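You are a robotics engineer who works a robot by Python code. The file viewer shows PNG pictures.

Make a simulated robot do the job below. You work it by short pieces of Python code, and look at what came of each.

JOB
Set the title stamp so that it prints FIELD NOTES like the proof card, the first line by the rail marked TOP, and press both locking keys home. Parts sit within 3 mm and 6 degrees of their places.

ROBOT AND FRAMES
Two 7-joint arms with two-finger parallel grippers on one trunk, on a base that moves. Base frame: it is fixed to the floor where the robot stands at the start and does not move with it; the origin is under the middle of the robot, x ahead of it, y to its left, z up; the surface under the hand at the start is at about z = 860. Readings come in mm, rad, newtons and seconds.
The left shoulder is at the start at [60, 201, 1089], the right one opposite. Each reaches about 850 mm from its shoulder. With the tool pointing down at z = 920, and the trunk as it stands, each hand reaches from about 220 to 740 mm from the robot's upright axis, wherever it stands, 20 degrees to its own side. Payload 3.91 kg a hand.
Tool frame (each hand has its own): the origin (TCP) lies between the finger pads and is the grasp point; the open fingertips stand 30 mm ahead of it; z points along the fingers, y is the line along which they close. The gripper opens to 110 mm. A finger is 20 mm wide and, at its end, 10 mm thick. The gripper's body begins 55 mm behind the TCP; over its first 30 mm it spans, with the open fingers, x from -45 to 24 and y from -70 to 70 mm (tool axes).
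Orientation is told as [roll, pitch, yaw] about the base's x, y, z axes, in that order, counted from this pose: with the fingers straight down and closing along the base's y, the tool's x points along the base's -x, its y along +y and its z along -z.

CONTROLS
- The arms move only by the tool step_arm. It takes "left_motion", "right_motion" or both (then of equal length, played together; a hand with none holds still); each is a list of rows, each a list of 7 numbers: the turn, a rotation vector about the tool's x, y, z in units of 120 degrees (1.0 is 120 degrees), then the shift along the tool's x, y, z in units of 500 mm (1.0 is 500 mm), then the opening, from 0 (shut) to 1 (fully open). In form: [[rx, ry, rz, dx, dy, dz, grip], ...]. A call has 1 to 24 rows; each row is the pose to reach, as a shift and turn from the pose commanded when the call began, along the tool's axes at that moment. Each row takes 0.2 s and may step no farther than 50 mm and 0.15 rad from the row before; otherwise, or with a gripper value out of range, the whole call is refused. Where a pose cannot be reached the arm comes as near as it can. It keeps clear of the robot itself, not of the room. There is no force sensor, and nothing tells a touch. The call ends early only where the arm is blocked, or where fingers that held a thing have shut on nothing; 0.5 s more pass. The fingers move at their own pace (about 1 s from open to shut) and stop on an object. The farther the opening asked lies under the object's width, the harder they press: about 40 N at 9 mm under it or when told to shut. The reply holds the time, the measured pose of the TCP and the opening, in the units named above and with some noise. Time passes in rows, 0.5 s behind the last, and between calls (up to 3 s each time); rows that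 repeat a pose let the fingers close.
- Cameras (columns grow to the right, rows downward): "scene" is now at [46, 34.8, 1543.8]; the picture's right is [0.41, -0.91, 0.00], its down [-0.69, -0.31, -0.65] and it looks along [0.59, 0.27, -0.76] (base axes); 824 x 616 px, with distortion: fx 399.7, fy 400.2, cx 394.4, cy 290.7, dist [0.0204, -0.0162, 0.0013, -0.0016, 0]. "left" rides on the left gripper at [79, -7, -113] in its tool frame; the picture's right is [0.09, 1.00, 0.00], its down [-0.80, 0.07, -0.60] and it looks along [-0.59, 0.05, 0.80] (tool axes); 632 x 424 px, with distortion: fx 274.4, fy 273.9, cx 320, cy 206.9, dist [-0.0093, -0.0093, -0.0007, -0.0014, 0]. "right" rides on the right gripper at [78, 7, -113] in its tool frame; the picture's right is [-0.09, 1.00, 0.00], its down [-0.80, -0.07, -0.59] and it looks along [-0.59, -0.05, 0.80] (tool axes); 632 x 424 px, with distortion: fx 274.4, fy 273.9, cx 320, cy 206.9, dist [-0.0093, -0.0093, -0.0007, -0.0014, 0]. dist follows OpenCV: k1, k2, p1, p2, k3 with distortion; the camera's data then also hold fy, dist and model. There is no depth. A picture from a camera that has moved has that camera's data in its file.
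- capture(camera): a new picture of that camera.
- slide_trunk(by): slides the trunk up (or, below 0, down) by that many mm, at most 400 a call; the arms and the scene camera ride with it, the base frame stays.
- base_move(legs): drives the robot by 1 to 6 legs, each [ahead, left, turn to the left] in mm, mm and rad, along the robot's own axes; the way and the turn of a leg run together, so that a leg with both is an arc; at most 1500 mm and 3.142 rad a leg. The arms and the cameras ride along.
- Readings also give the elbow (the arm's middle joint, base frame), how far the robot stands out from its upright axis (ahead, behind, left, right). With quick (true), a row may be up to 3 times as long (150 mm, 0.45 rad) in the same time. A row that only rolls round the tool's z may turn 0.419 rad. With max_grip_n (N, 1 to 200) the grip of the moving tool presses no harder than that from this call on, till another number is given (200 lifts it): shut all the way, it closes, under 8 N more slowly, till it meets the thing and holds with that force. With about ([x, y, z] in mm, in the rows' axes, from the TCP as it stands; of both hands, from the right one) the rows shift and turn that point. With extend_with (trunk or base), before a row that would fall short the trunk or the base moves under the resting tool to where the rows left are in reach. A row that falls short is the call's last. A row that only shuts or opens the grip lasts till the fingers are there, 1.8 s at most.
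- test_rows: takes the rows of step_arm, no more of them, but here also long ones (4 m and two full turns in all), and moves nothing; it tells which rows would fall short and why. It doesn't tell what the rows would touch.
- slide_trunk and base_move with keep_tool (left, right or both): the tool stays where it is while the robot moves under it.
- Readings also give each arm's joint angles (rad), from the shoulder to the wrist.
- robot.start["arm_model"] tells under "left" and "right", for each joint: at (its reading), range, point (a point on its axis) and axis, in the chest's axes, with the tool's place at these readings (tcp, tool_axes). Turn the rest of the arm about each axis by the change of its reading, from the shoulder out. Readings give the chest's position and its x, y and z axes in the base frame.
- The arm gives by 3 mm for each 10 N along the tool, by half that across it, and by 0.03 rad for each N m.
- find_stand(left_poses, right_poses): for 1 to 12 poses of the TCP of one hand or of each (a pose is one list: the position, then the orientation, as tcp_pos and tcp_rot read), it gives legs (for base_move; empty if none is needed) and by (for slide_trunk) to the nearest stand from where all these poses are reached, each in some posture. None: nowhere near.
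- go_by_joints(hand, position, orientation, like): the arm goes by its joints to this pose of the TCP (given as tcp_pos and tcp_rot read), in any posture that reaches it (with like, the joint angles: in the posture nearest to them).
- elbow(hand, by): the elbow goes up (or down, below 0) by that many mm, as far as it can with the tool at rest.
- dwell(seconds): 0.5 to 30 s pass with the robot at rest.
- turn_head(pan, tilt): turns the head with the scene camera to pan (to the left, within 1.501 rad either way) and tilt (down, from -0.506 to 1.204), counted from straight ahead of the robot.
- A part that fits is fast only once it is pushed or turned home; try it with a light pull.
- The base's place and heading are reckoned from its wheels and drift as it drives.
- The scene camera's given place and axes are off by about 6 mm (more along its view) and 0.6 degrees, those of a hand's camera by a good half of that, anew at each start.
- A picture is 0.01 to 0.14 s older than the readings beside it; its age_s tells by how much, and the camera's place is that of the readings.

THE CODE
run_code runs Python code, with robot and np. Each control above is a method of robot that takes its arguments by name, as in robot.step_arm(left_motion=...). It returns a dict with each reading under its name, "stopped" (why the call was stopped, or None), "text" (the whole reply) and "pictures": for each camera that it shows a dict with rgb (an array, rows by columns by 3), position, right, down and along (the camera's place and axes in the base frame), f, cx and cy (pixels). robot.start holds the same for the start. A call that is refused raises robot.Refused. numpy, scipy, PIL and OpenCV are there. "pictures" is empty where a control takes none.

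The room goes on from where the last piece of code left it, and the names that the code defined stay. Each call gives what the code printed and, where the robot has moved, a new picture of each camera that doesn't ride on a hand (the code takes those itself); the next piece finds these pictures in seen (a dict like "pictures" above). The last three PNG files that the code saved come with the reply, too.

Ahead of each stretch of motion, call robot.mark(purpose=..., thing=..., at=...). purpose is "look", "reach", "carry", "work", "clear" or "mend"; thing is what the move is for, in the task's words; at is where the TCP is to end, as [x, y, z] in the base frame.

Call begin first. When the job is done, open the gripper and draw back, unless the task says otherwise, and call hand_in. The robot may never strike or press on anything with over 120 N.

Request:
begin()

```text
The code runs in /workdir/runs/start0.
clock: 0.0
left_tcp_pos: [291.9, 338.5, 1149.1]
left_tcp_rot: [-0.001, 0.001, -0.002]
left_opening: 110.0
left_joint angles: [0.187, -0.23, 0.026, 1.906, -0.344, 1.417, -0.117]
left_elbow: [-13.0, 302.8, 1402.2]
right_tcp_pos: [370.4, 64.6, 1123.5]
right_tcp_rot: [-0.002, 0.002, 0.0]
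right_opening: 109.9
right_joint angles: [-0.824, 0.565, -0.01, 1.51, -0.239, 1.332, 0.902]
right_elbow: [183.7, -177.5, 1402.6]
trunk travel left (down, up): [-533.0, 57.0]
robot x, y, heading: [-1.7, -0.7, -0.004]
stands out: [424.0, 287.0, 408.0, 298.0]
chest position: [1.3, 1.2, 1088.1]
chest axes: [[1.0, 0.0, -0.001], [0.0, 1.0, -0.0009], [0.001, 0.0009, 1.0]]
head pan, tilt: [0.422, 0.859]
at 0 s; pictures: scene
```

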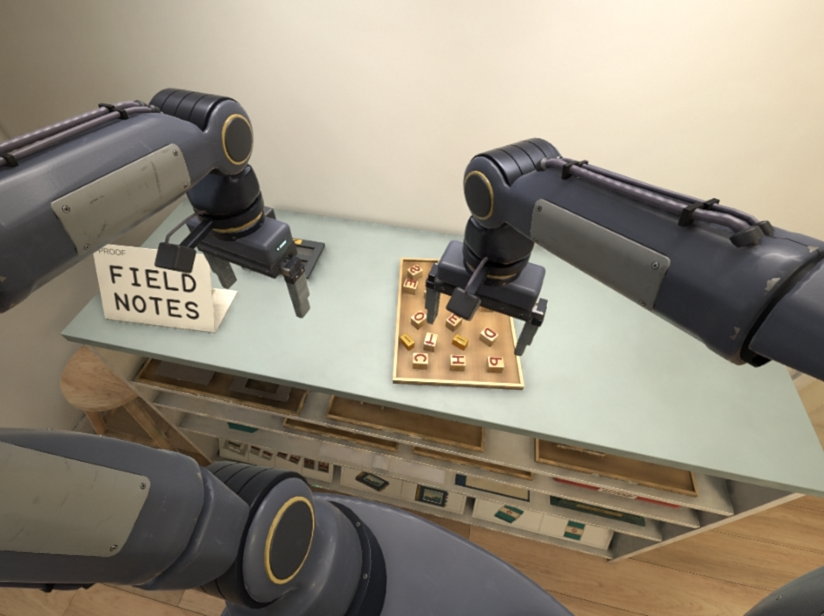

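```python
from PIL import Image
import cv2, json
def save(p,name,scale=1,crop=None):
    im=Image.fromarray(p['rgb'] if isinstance(p,dict) else p)
    if crop: im=im.crop(crop)
    if scale!=1: im=im.resize((int(im.width*scale),int(im.height*scale)),Image.LANCZOS)
    im.save(name)
print(robot.start.keys())
L=robot.capture(camera='left'); R=robot.capture(camera='right')
print(L['text']); 
pl=L['pictures']['left']; pr=R['pictures']['right']
for p in (pl,pr): print({k:v for k,v in p.items() if k!='rgb'})
ps=robot.start['pictures']['scene']
print({k:v for k,v in ps.items() if k!='rgb'})
save(pl,'l.png',2); save(pr,'r.png',2); save(ps,'s.png',3,(60,180,560,420))
print(robot.start['arm_model'])
```

```text
dict_keys(['stopped', 'text', 'clock', 'left_tcp_pos', 'left_tcp_rot', 'left_opening', 'left_joint angles', 'left_elbow', 'right_tcp_pos', 'right_tcp_rot', 'right_opening', 'right_joint angles', 'right_elbow', 'trunk travel left (down, up)', 'robot x, y, heading', 'stands out', 'chest position', 'chest axes', 'head pan, tilt', 'pictures', 'arm_model'])
taken
{'position': array([ 213.3,  331.1, 1260.5]), 'right': array([-8.860e-02,  9.961e-01,  8.000e-04]), 'down': array([0.8005, 0.0707, 0.5952]), 'along': array([ 0.5929,  0.0534, -0.8036]), 'f': 274.4, 'cx': 320.0, 'cy': 206.9, 'fy': 273.9, 'dist': array([-0.0093, -0.0093, -0.0007, -0.0014,  0.    ]), 'model': 'radial', 'age_s': 0.025}
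{'position': array([ 294.9,   71.3, 1236.9]), 'right': array([ 0.089 ,  0.996 , -0.0028]), 'down': array([ 0.8008, -0.0699,  0.5949]), 'along': array([ 0.5923, -0.0552, -0.8039]), 'f': 274.4, 'cx': 320.0, 'cy': 206.9, 'fy': 273.9, 'dist': array([-0.0093, -0.0093, -0.0007, -0.0014,  0.    ]), 'model': 'radial', 'age_s': 0.043}
{'position': array([  46. ,   34.8, 1543.8]), 'right': array([ 4.103e-01, -9.120e-01,  4.000e-04]), 'down': array([-0.6911, -0.3112, -0.6523]), 'along': array([ 0.595 ,  0.2674, -0.7579]), 'f': 399.7, 'cx': 394.4, 'cy': 290.7, 'fy': 400.2, 'dist': array([ 0.0204, -0.0162,  0.0013, -0.0016,  0.    ]), 'model': 'radial', 'age_s': 0.04}
{'left': {'at': [0.1871, -0.23108, 0.02635, 1.90573, -0.34435, 1.41738, -0.11641], 'range': [[-2.25147, 2.25147], [-1.46608, 2.05949], [-2.56563, 2.56563], [0.03491, 2.6529], [-2.86234, 2.86234], [-2.00713, 2.00713], [-3.00197, 3.00197]], 'point': [[59.0, 145.4, -150.8], [58.9, 200.4, 0.5], [35.9, 230.1, 94.7], [-17.5, 299.5, 314.5], [80.5, 311.0, 299.4], [288.8, 335.4, 267.2], [288.9, 335.6, 197.2]], 'axis': [[-0.001, 0.3421, 0.9397], [-0.1856, 0.9233, -0.3363], [0.2259, -0.293, -0.9291], [-0.1604, 0.9295, -0.3321], [-0.9817, -0.1153, 0.1515], [-0.1164, 0.9932, 0.0017], [-0.0011, -0.0019, 1.0]], 'slides': [False, False, False, False, False, False, False], 'tcp': [289.0, 335.8, 62.2], 'tool_axes': [[-1.0, -0.0002, -0.0011], [-0.0002, 1.0, 0.0019], [0.0011, 0.0019, -1.0]]}, 'right': {'at': [-0.82432, 0.56496, -0.00977, 1.51041, -0.23876, 1.33256, 0.90321], 'range': [[-2.25147, 2.25147], [-1.46608, 2.05949], [-2.56563, 2.56563], [0.03491, 2.6529], [-2.86234, 2.86234], [-2.00713, 2.00713], [-3.00197, 3.00197]], 'point': [[59.0, -147.1, -151.0], [58.9, -202.4, 0.1], [95.6, -194.4, 94.3], [181.4, -175.8, 314.0], [241.5, -99.5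, 290.5], [369.2, 62.4, 240.7], [369.3, 62.5, 170.7]], 'axis': [[0.001, 0.3437, -0.9391], [-0.7343, 0.6377, 0.2327], [0.3626, 0.0788, 0.9286], [-0.7287, 0.6452, 0.2298], [0.6019, 0.7633, -0.2348], [-0.7853, 0.6191, -0.0001], [0.0009, 0.001, -1.0]], 'slides': [False, False, False, False, False, False, False], 'tcp': [369.4, 62.6, 35.7], 'tool_axes': [[-1.0, 0.0, -0.0009], [0.0, 1.0, 0.001], [0.0009, 0.001, -1.0]]}}
at 0 s; pictures: l.png, r.png, s.png
```

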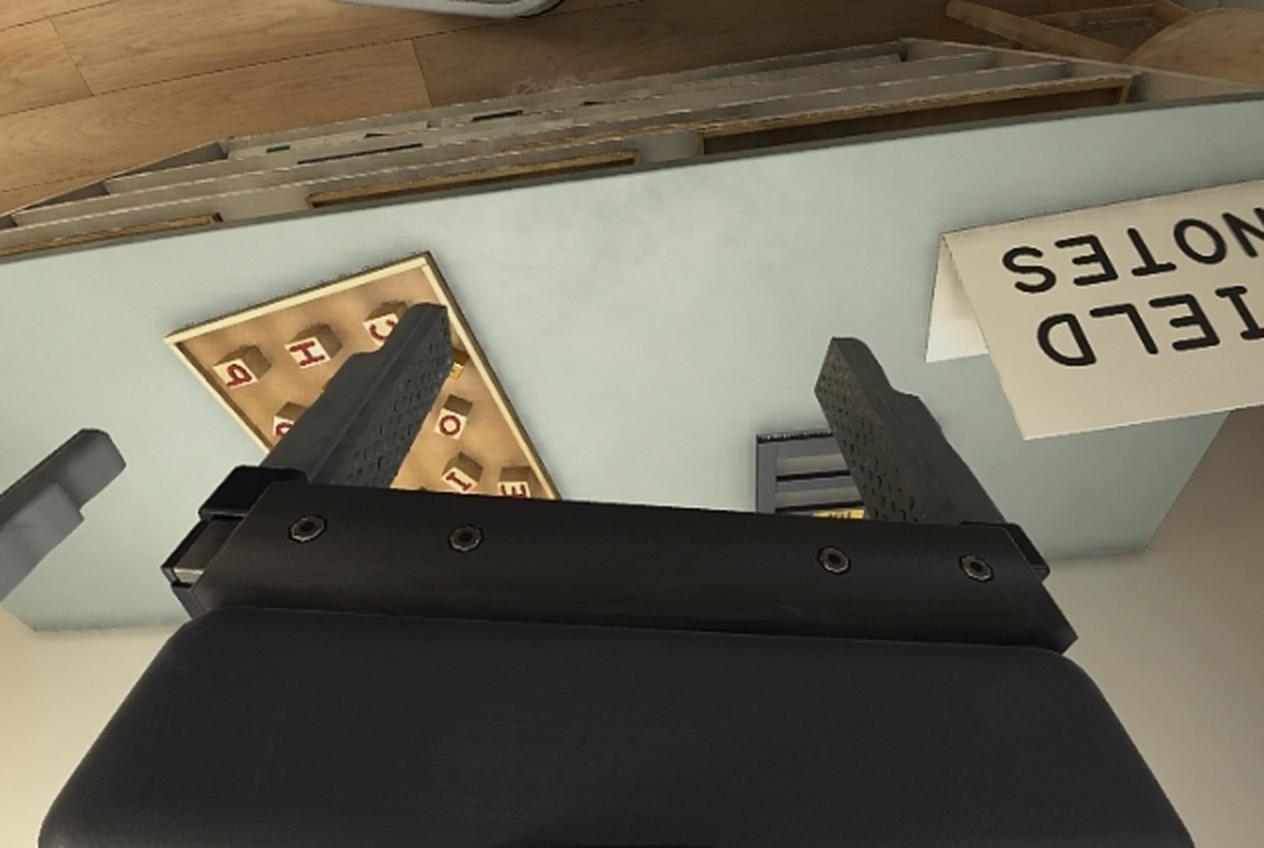

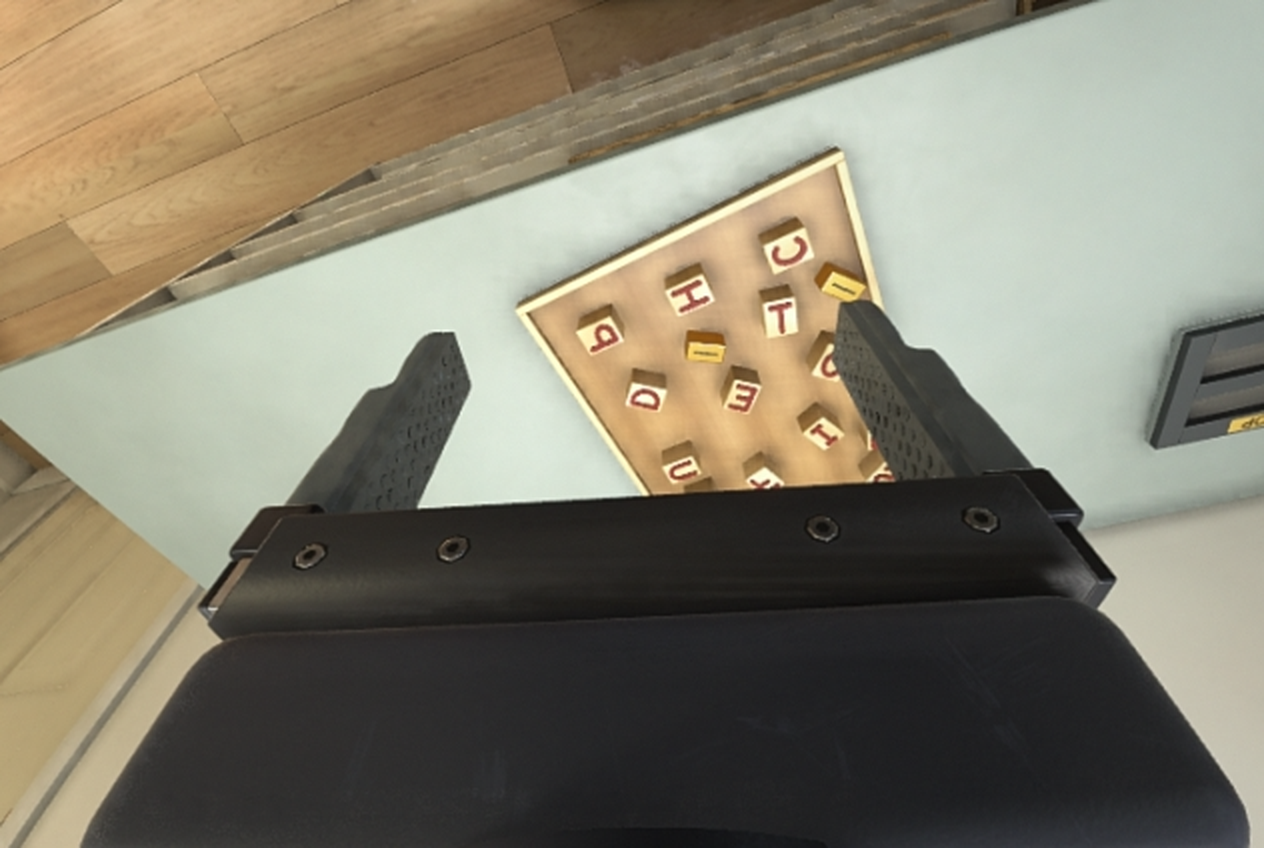

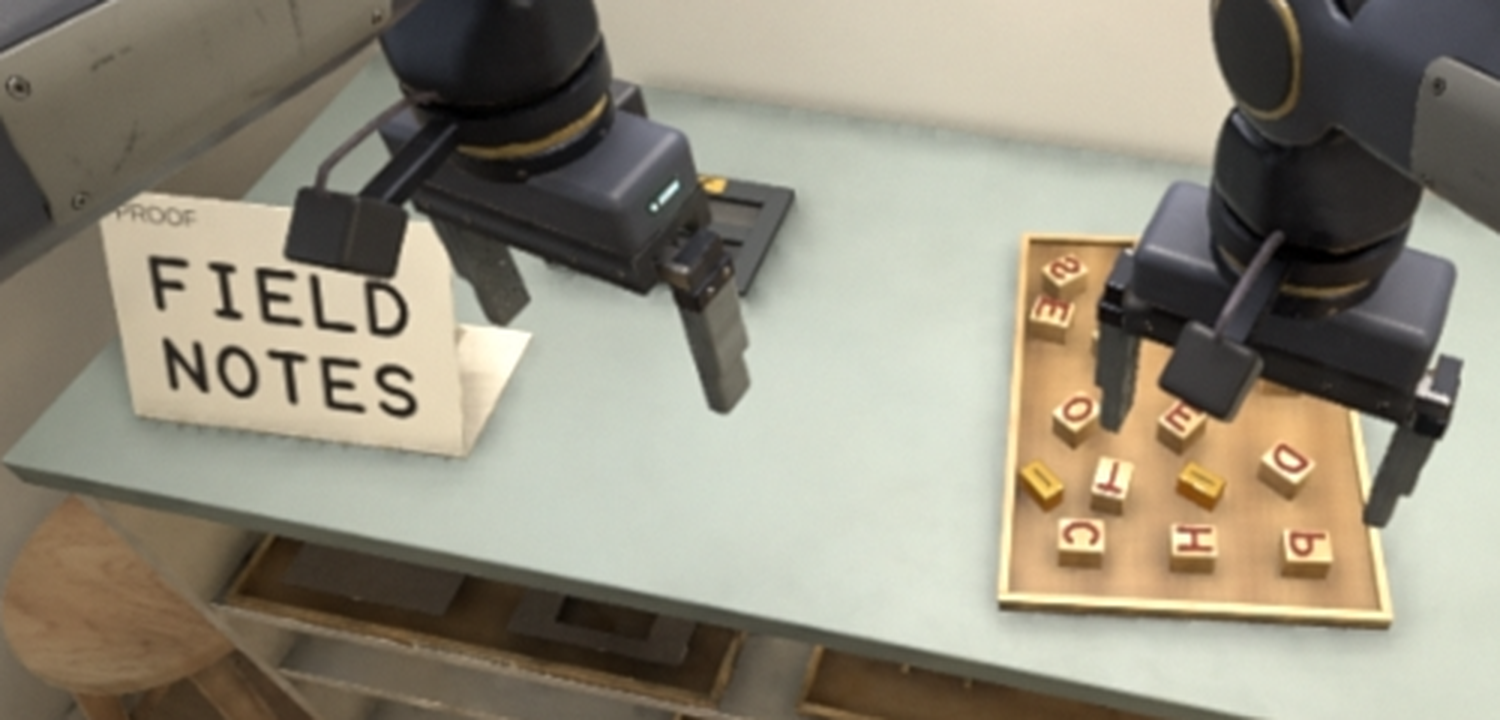

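```python
from scipy.spatial.transform import Rotation as Rot
def Kd(p):
    return np.array([[p['f'],0,p['cx']],[0,p.get('fy',p['f']),p['cy']],[0,0,1.]]), np.array(p.get('dist',np.zeros(5)),float)
def Rc(p):
    M=np.array([p['right'],p['down'],p['along']],float)
    u,s,vt=np.linalg.svd(M); return u@vt
def proj(p,P):
    P=np.asarray(P,float); sh=P.shape[:-1]
    c=(P.reshape(-1,3)-p['position'])@Rc(p).T
    K,d=Kd(p); x=c[:,0]/c[:,2]; y=c[:,1]/c[:,2]; r2=x*x+y*y
    k=1+d[0]*r2+d[1]*r2*r2+d[4]*r2**3
    xd=x*k+2*d[2]*x*y+d[3]*(r2+2*x*x); yd=y*k+d[2]*(r2+2*y*y)+2*d[3]*x*y
    uv=np.stack([K[0,0]*xd+K[0,2],K[1,1]*yd+K[1,2]],-1)
    uv[(c[:,2]<=0)|(r2>3.5)]=-1e4
    return uv.reshape(*sh,2)
def ray(p,uv):
    K,d=Kd(p)
    n=cv2.undistortPointsIter(np.array(uv,float).reshape(-1,1,2),K,d,None,None,(3,50,1e-9)).reshape(-1,2)
    r=np.c_[n,np.ones(len(n))]@Rc(p)
    return r/np.linalg.norm(r,axis=1)[:,None]
def back(p,uv,z):
    r=ray(p,uv); t=(z-p['position'][2])/r[:,2]
    return (p['position']+r*t[:,None]).squeeze()
def tri(obs):
    A=np.zeros((3,3)); b=np.zeros(3)
    for p,uv in obs:
        r=ray(p,uv)[0]; M=np.eye(3)-np.outer(r,r); A+=M; b+=M@p['position']
    X=np.linalg.solve(A,b)
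    return X,[np.round(proj(p,X)-uv,1) for p,uv in obs]
def ortho(p,x0,x1,y0,y1,z,s=3,grid=50):
    # picture: up = +x, left = +y
    xs=x1-(np.arange(int((x1-x0)*s))+.5)/s; ys=y1-(np.arange(int((y1-y0)*s))+.5)/s
    X,Y=np.meshgrid(xs,ys,indexing='ij')
    uv=proj(p,np.stack([X,Y,np.full_like(X,z)],-1)).astype(np.float32)
    im=cv2.remap(p['rgb'],uv[...,0],uv[...,1],cv2.INTER_CUBIC)
    if grid:
        for x in range(int(np.ceil(x0/grid))*grid,int(x1),grid):
            r=int((x1-x)*s); cv2.line(im,(0,r),(12,r),(0,0,255),1); cv2.putText(im,str(x),(14,r+4),0,0.45,(0,0,255),1)
            for y in range(int(np.ceil(y0/grid))*grid,int(y1),grid):
                c=int((y1-y)*s); cv2.drawMarker(im,(c,r),(0,0,255),cv2.MARKER_CROSS,6,1)
        for y in range(int(np.ceil(y0/grid))*grid,int(y1),grid):
            c=int((y1-y)*s); cv2.putText(im,str(y),(c-12,14),0,0.45,(0,0,255),1)
    return im
np.set_printoptions(precision=3,suppress=True)
print(tri([(ps,(393.5,379)),(pl,(214,126)),(pr,(419.5,74))]))
print(tri([(ps,(523.5,385)),(pl,(82,168)),(pr,(258,153))]))
save(ortho(ps,250,850,-200,750,870,1.5),'s.png')
save(ortho(pl,250,850,-200,750,870,1.5),'l.png')
save(ortho(pr,250,850,-200,750,870,1.5),'r.png')
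```

```text
(array([375.017, 187.236, 864.106]), [array([-1.4,  1.6]), array([-0.5,  2.4]), array([-0.6,  0.3])])
(array([463.227, -38.05 , 865.119]), [array([-1.2,  1.4]), array([0.2, 1.5]), array([-1. ,  0.6])])
at 0 s; pictures: s.png, l.png, r.png
```

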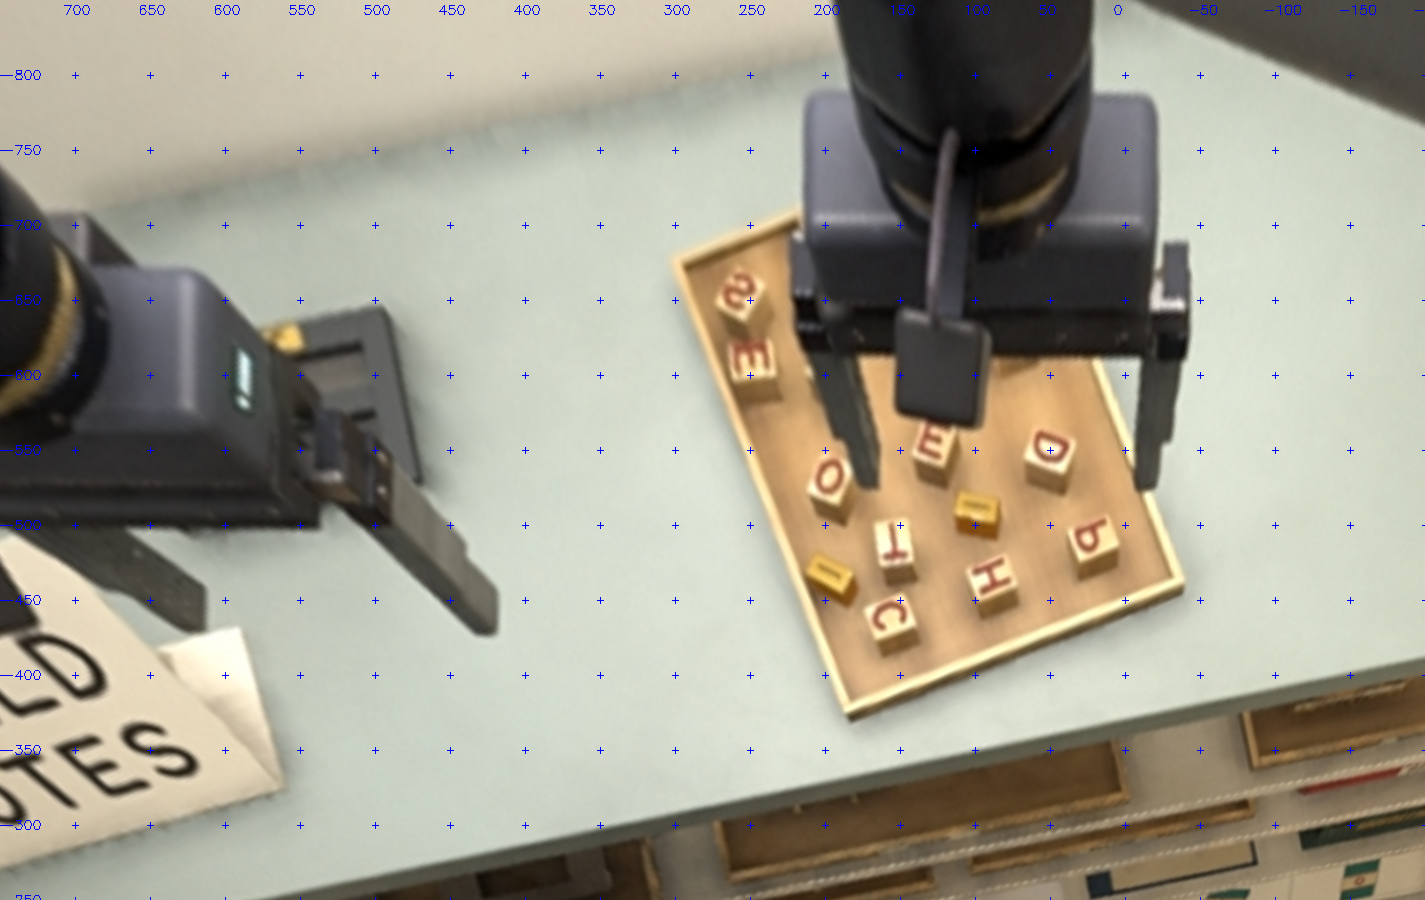

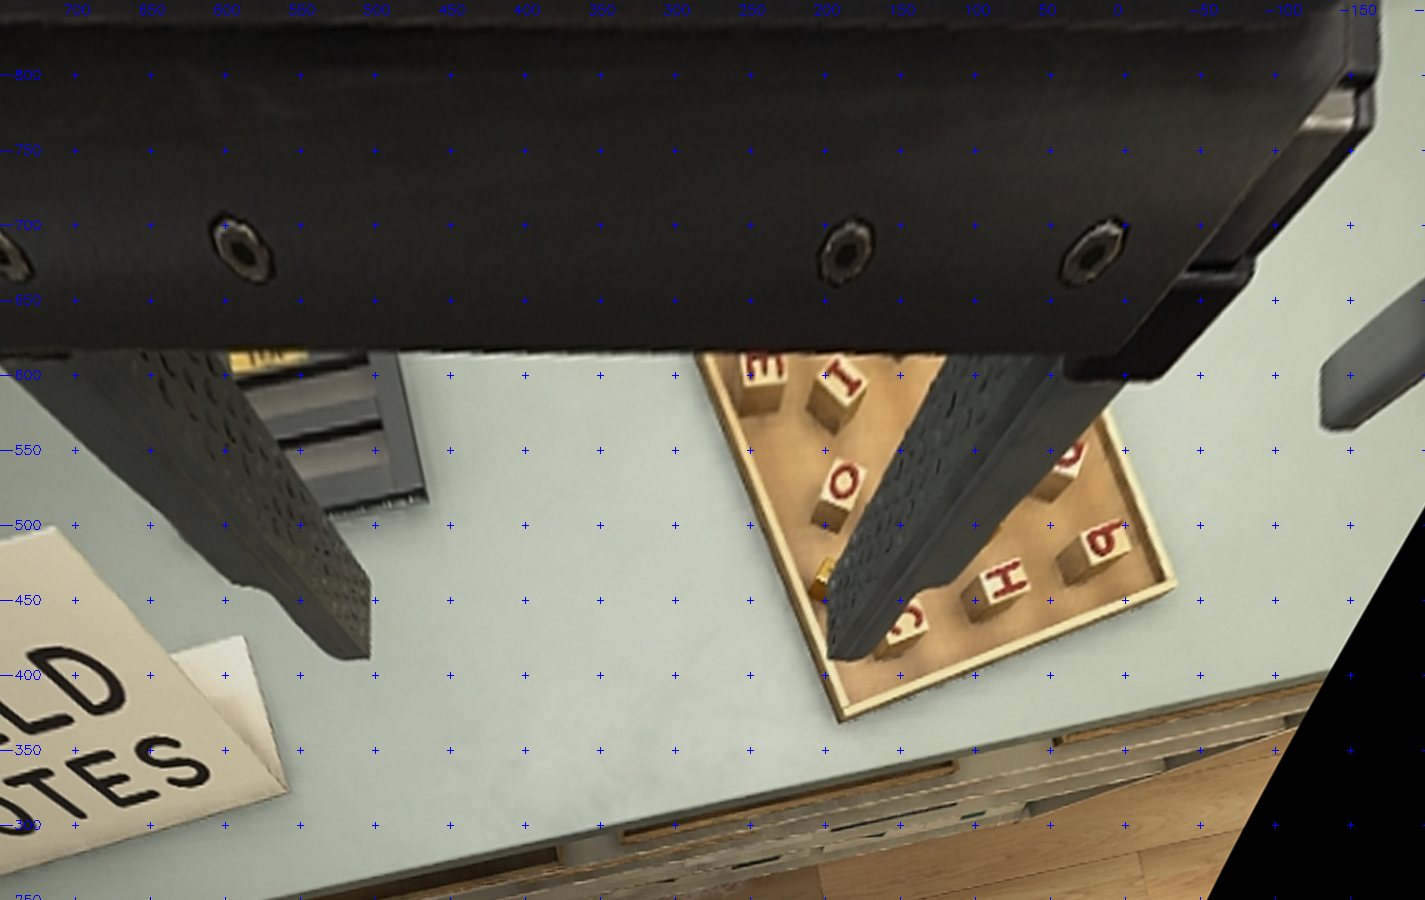

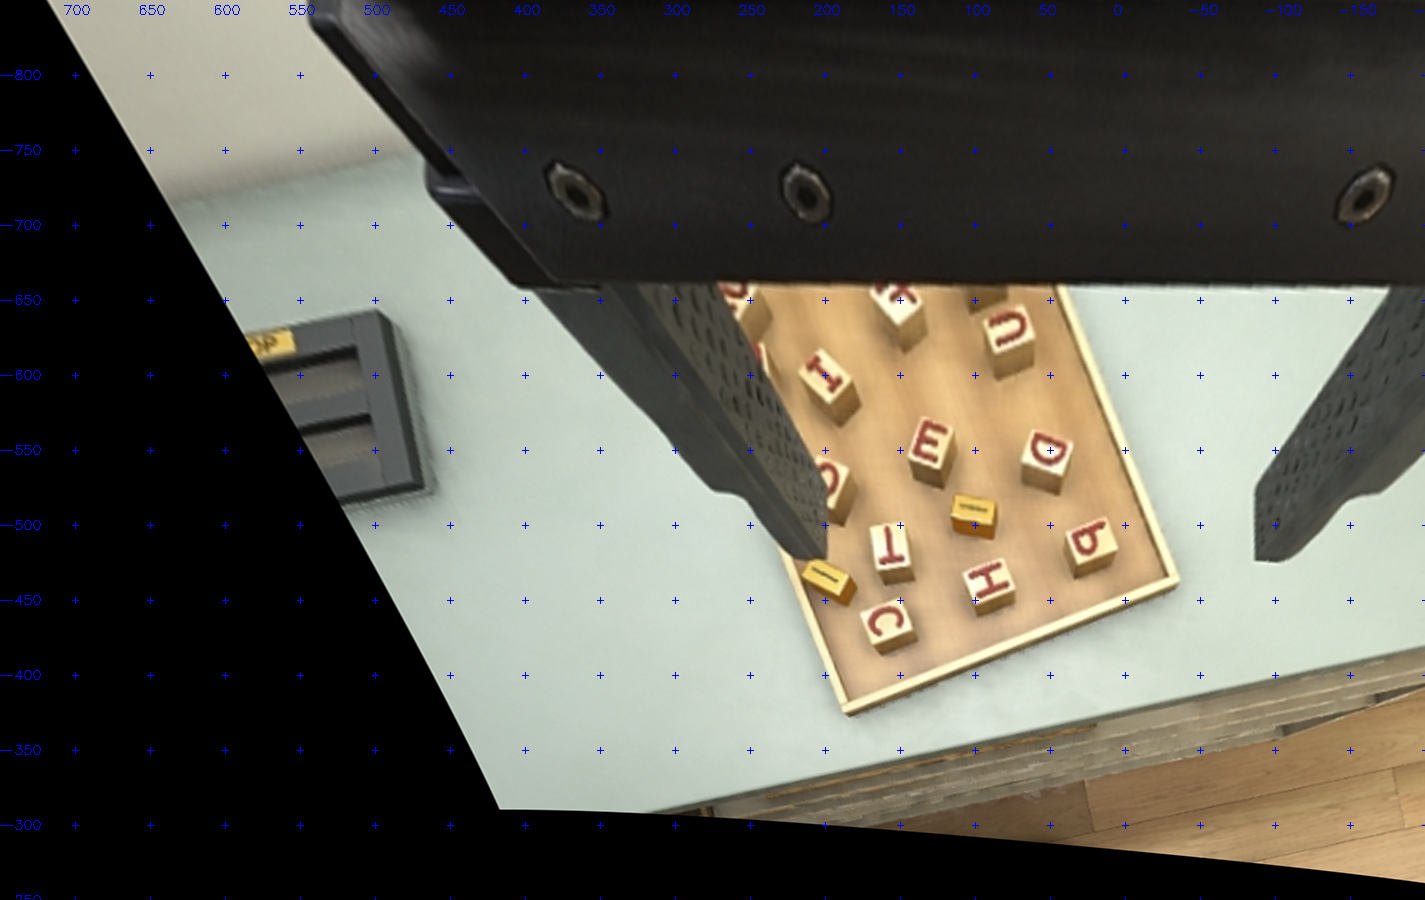

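```python
h=np.radians(12); U=np.array([np.cos(h),np.sin(h),0])
for z in (30,150,300):
    P=back(pl,[(172,1),(215,5),(255,9),(268,8),(280,1)],z); print(z,P.round(0).tolist(),(P@U).round(0))
P=back(pr,[(0,184),(300,78),(550,0)],860); print('edge',P.round(0),P@U)
P=back(pl,[(0,131),(300,89),(630,45)],860); print('edge',P.round(0),P@U)
P=back(pr,[(187,83),(285,47),(400,6)],0); print('floorline',P.round(0),P@U)
print('card top',tri([(ps,(207,251)),(pl,(512,219))]))
print('card foot',tri([(ps,(215,332)),(pl,(471,117))]),tri([(ps,(237,291)),(pl,(463,181))]))
save(pl,'l.png',4,(130,0,480,110)); save(pr,'r.png',4,(130,0,480,110))
y1=np.radians(-75); y2=np.radians(105)
r=robot.find_stand(left_poses=[[570,660,900,0,0,y1],[570,660,960,0,0,y2],[720,110,900,0,0,0],[720,110,980,0,0,1],[460,190,900,0,0,0]])
print(r['text'])
```

```text
30 [[245.0, -201.0, 30.0], [245.0, -47.0, 30.0], [245.0, 97.0, 30.0], [238.0, 145.0, 30.0], [213.0, 188.0, 30.0]] [198. 230. 260. 263. 248.]
150 [[242.0, -149.0, 150.0], [242.0, -10.0, 150.0], [242.0, 120.0, 150.0], [235.0, 163.0, 150.0], [213.0, 202.0, 150.0]] [205. 234. 262. 264. 251.]
300 [[238.0, -84.0, 300.0], [238.0, 36.0, 300.0], [238.0, 149.0, 300.0], [232.0, 186.0, 300.0], [213.0, 220.0, 300.0]] [215. 240. 264. 266. 254.]
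edge [[ 480. -480.  860.]
 [ 367.   38.  860.]
 [ 309.  327.  860.]] [369.545 367.327 369.88 ]
edge [[ 407. -148.  860.]
 [ 309.  312.  860.]
 [ 210.  740.  860.]] [367.342 367.588 359.305]
floorline [[ 509. -514.    0.]
 [ 415.  -80.    0.]
 [ 321.  360.    0.]] [390.972 389.474 388.545]
card top (array([ 402.413,  583.268, 1010.597]), [array([0.8, 3.3]), array([2.9, 4.8])])
card foot (array([320.52 , 553.043, 878.863]), [array([-0.3,  0.1]), array([-0.4,  0.3])]) (array([430.232, 590.883, 868.179]), [array([-0.5,  0.7]), array([-0.4,  1.1])])
legs: [[0.0, 225.0, 0.0], [0.0, 0.0, -1.047]]
by: 0.0
at 0 s; pictures: scene, l.png, r.png
```

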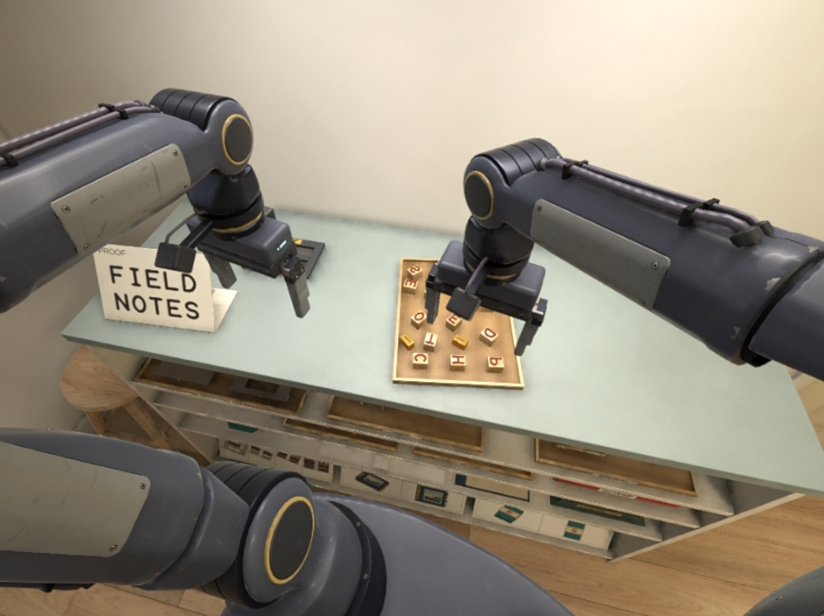

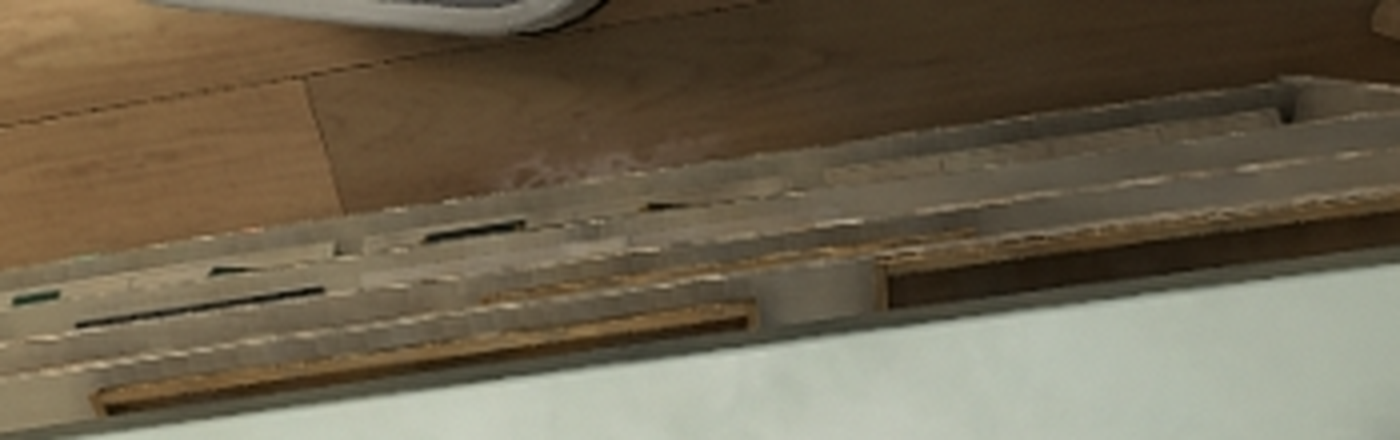

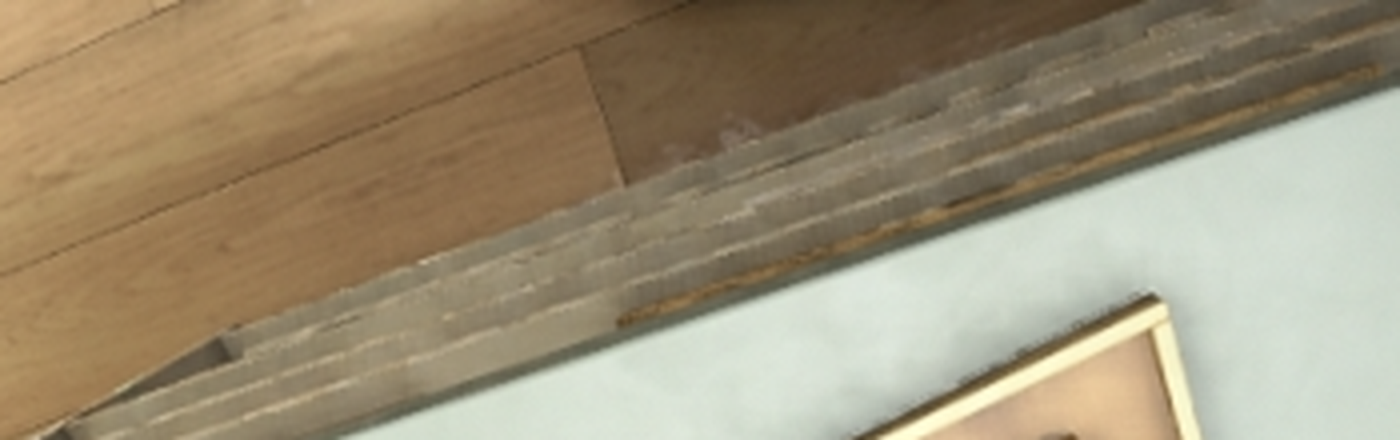

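```python
from scipy.optimize import least_squares
AM=robot.start['arm_model']
def fk(q,hand='left',joints=False):
    m=AM[hand]; Rm=np.eye(3); t=np.zeros(3); pts=[]
    for i in range(7):
        a=np.array(m['axis'][i]); a/=np.linalg.norm(a); p=np.array(m['point'][i])
        pts.append(Rm@p+t)
        Ri=Rot.from_rotvec(a*(q[i]-m['at'][i])).as_matrix()
        t=t+Rm@(p-Ri@p); Rm=Rm@Ri
    P=Rm@np.array(m['tcp'])+t; T=Rm@np.array(m['tool_axes']).T
    return (P,T,np.array(pts)) if joints else (P,T)
for e in (0.035,0.2,0.3,0.4,0.5,0.6,0.7,0.8,0.9,1.0,1.2):
    q=list(AM['left']['at']); q[3]=e; _,_,pts=fk(q,joints=True); print(e,np.linalg.norm(pts[5]-pts[1]).round(1))
R0=np.diag([-1.,1,-1])
def Rof(rpy): return Rot.from_euler('xyz',rpy).as_matrix()@R0
def rpyof(Rm): return Rot.from_matrix(Rm@R0.T).as_euler('xyz')
def row(p0,Rm0,p,Rm,g):
    return list(Rot.from_matrix(Rm0.T@Rm).as_rotvec()/np.radians(120))+list(Rm0.T@(np.array(p)-p0)/500)+[float(np.clip(g/110,0,1))]
S=robot.start
p0=np.array(S['left_tcp_pos']); Rm0=Rof(S['left_tcp_rot'])
for P,yw in [((570,660,905),-75),((570,660,905),105),((720,110,905),0),((720,110,905),-75),((720,110,960),60),((460,190,905),0),((540,50,905),0)]:
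    P=np.array(P)-[75,45,0]
    r=robot.test_rows(left_motion=[row(p0,Rm0,P,Rof([0,0,np.radians(yw)]),110)]); print(P,yw,r['text'])
```

```text
0.035 649.9
0.2 646.8
0.3 642.7
0.4 637.1
0.5 629.8
0.6 621.0
0.7 610.6
0.8 598.8
0.9 585.4
1.0 570.5
1.2 536.6
[495 615 905] -75 every row is in reach
[495 615 905] 105 every row is in reach
[645  65 905] 0 every row is in reach
[645  65 905] -75 every row is in reach
[645  65 960] 60 every row is in reach
[385 145 905] 0 left hand would fall short: row 1 (row 1: the arm would meet the other arm; short by 57.0 mm and 0.0 rad; the last pose is in reach with the trunk moved by -200.0 mm; with extend_with the robot looks for a place from which the rows are in reach)
[465   5 905] 0 left hand would fall short: row 1 (row 1: the arm would meet the other arm; short by 233.0 mm and 0.0 rad; the last pose is in reach with the trunk moved by -350.0 mm; with extend_with the robot looks for a place from which the rows are in reach)
at 0 s; pictures: scene
```

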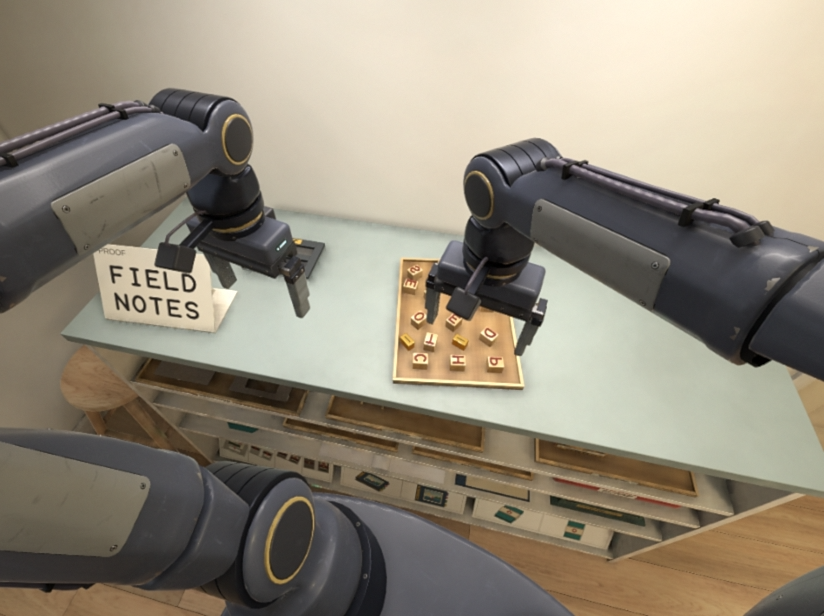

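```python
robot.mark(purpose="reach",thing="letter tray and title stamp",at=[367,383,1149])
S=robot.base_move(legs=[[75,45,0]]); print(S['text'])
def cap(c):
    r=robot.capture(camera=c); return r['pictures'][c]
pl1=cap('left'); pr1=cap('right'); ps1=cap('scene')
save(ortho(pl1,350,800,-100,750,880,1.7),'l.png')
save(ortho(pr1,350,800,-100,350,885,2.5),'r.png')
```

```text
clock: 1.6
left_tcp_pos: [365.9, 382.6, 1149.0]
left_tcp_rot: [-0.001, 0.001, 0.0]
left_opening: 110.0
left_joint angles: [0.187, -0.232, 0.026, 1.904, -0.344, 1.419, -0.117]
left_elbow: [60.7, 341.9, 1403.9]
right_tcp_pos: [446.6, 107.4, 1123.1]
right_tcp_rot: [-0.003, 0.002, 0.002]
right_opening: 109.9
right_joint angles: [-0.824, 0.565, -0.01, 1.51, -0.239, 1.335, 0.902]
right_elbow: [260.2, -131.3, 1399.3]
trunk travel left (down, up): [-533.0, 57.0]
robot x, y, heading: [77.4, 41.9, 0.002]
stands out: [425.0, 287.0, 408.0, 298.0]
chest position: [76.2, 44.9, 1088.8]
chest axes: [[1.0, 0.0013, -0.0009], [-0.0013, 1.0, -0.0008], [0.0009, 0.0008, 1.0]]
head pan, tilt: [0.422, 0.859]
at 2 s; pictures: scene, l.png, r.png
```

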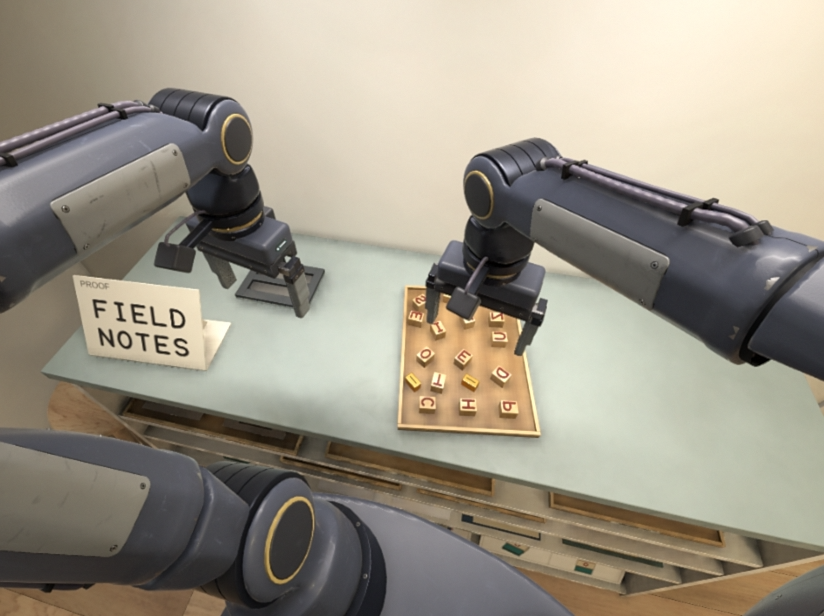

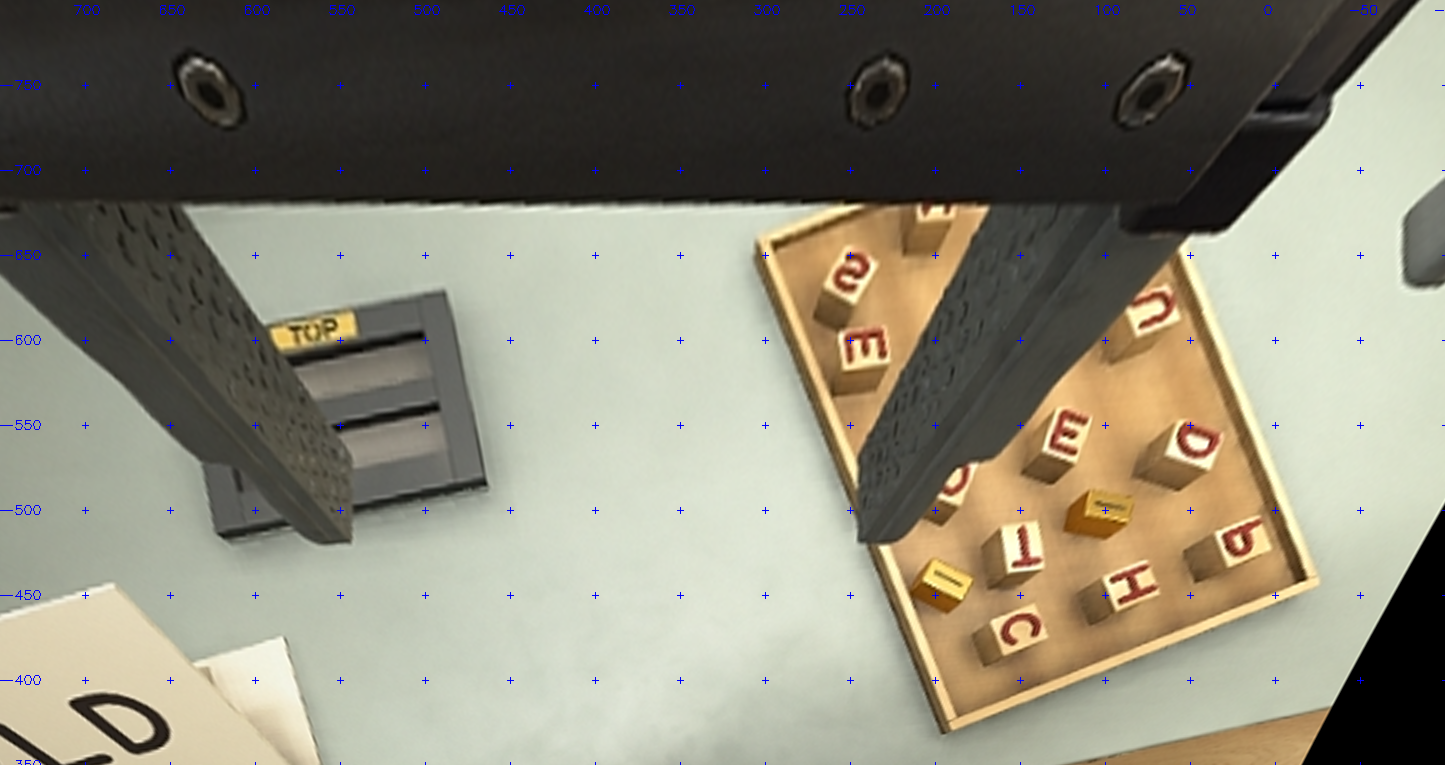

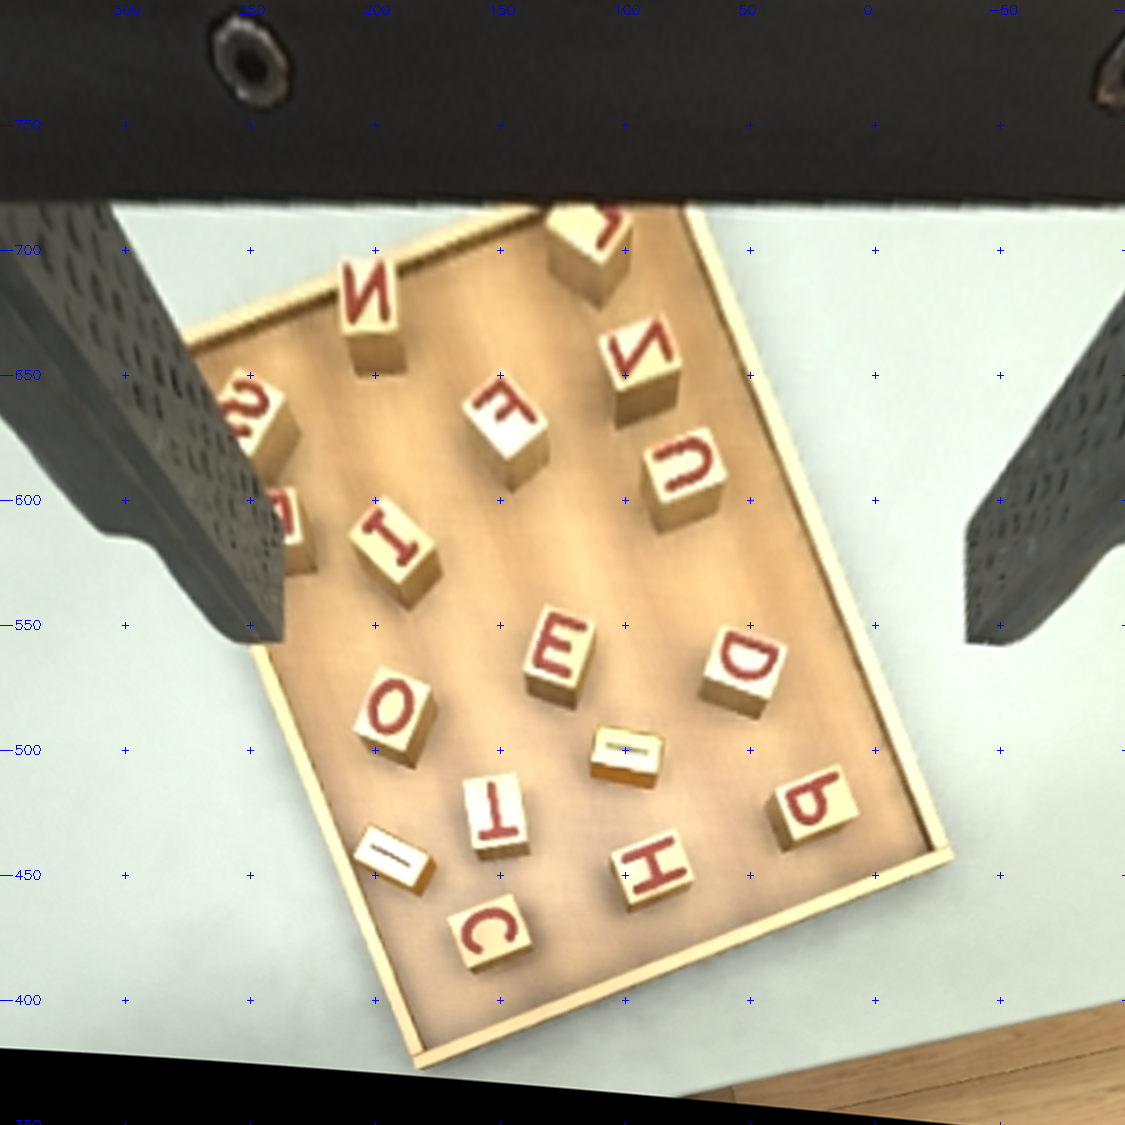

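```python
def capn(c,n=8):
    ps_=[cap(c) for _ in range(n)]
    p=dict(ps_[0]); p['rgb']=np.clip(np.mean([q['rgb'].astype(float) for q in ps_],0)+.5,0,255).astype(np.uint8)
    for k in ('position','right','down','along'): p[k]=np.mean([q[k] for q in ps_],0)
    p['sd']=np.std([q['position'] for q in ps_],0)
    return p
pl1=capn('left'); pr1=capn('right'); ps1=capn('scene')
print(pl1['sd'],pl1['position'],pr1['position'],ps1['position'])
print(robot.capture(camera='left').keys())
save(ortho(pl1,460,660,440,680,872,5,10*2),'l.png')
save(ps1,'s.png',8,(220,245,345,330))
save(ortho(pr1,380,730,-40,300,885,3.6),'r.png')
```

```text
[0. 0. 0.] [ 288.4  375.2 1261.8] [ 369.6  114.5 1236.5] [ 120.9   78.6 1543.8]
dict_keys(['stopped', 'text', 'taken', 'pictures'])
at 2 s; pictures: l.png, s.png, r.png
```

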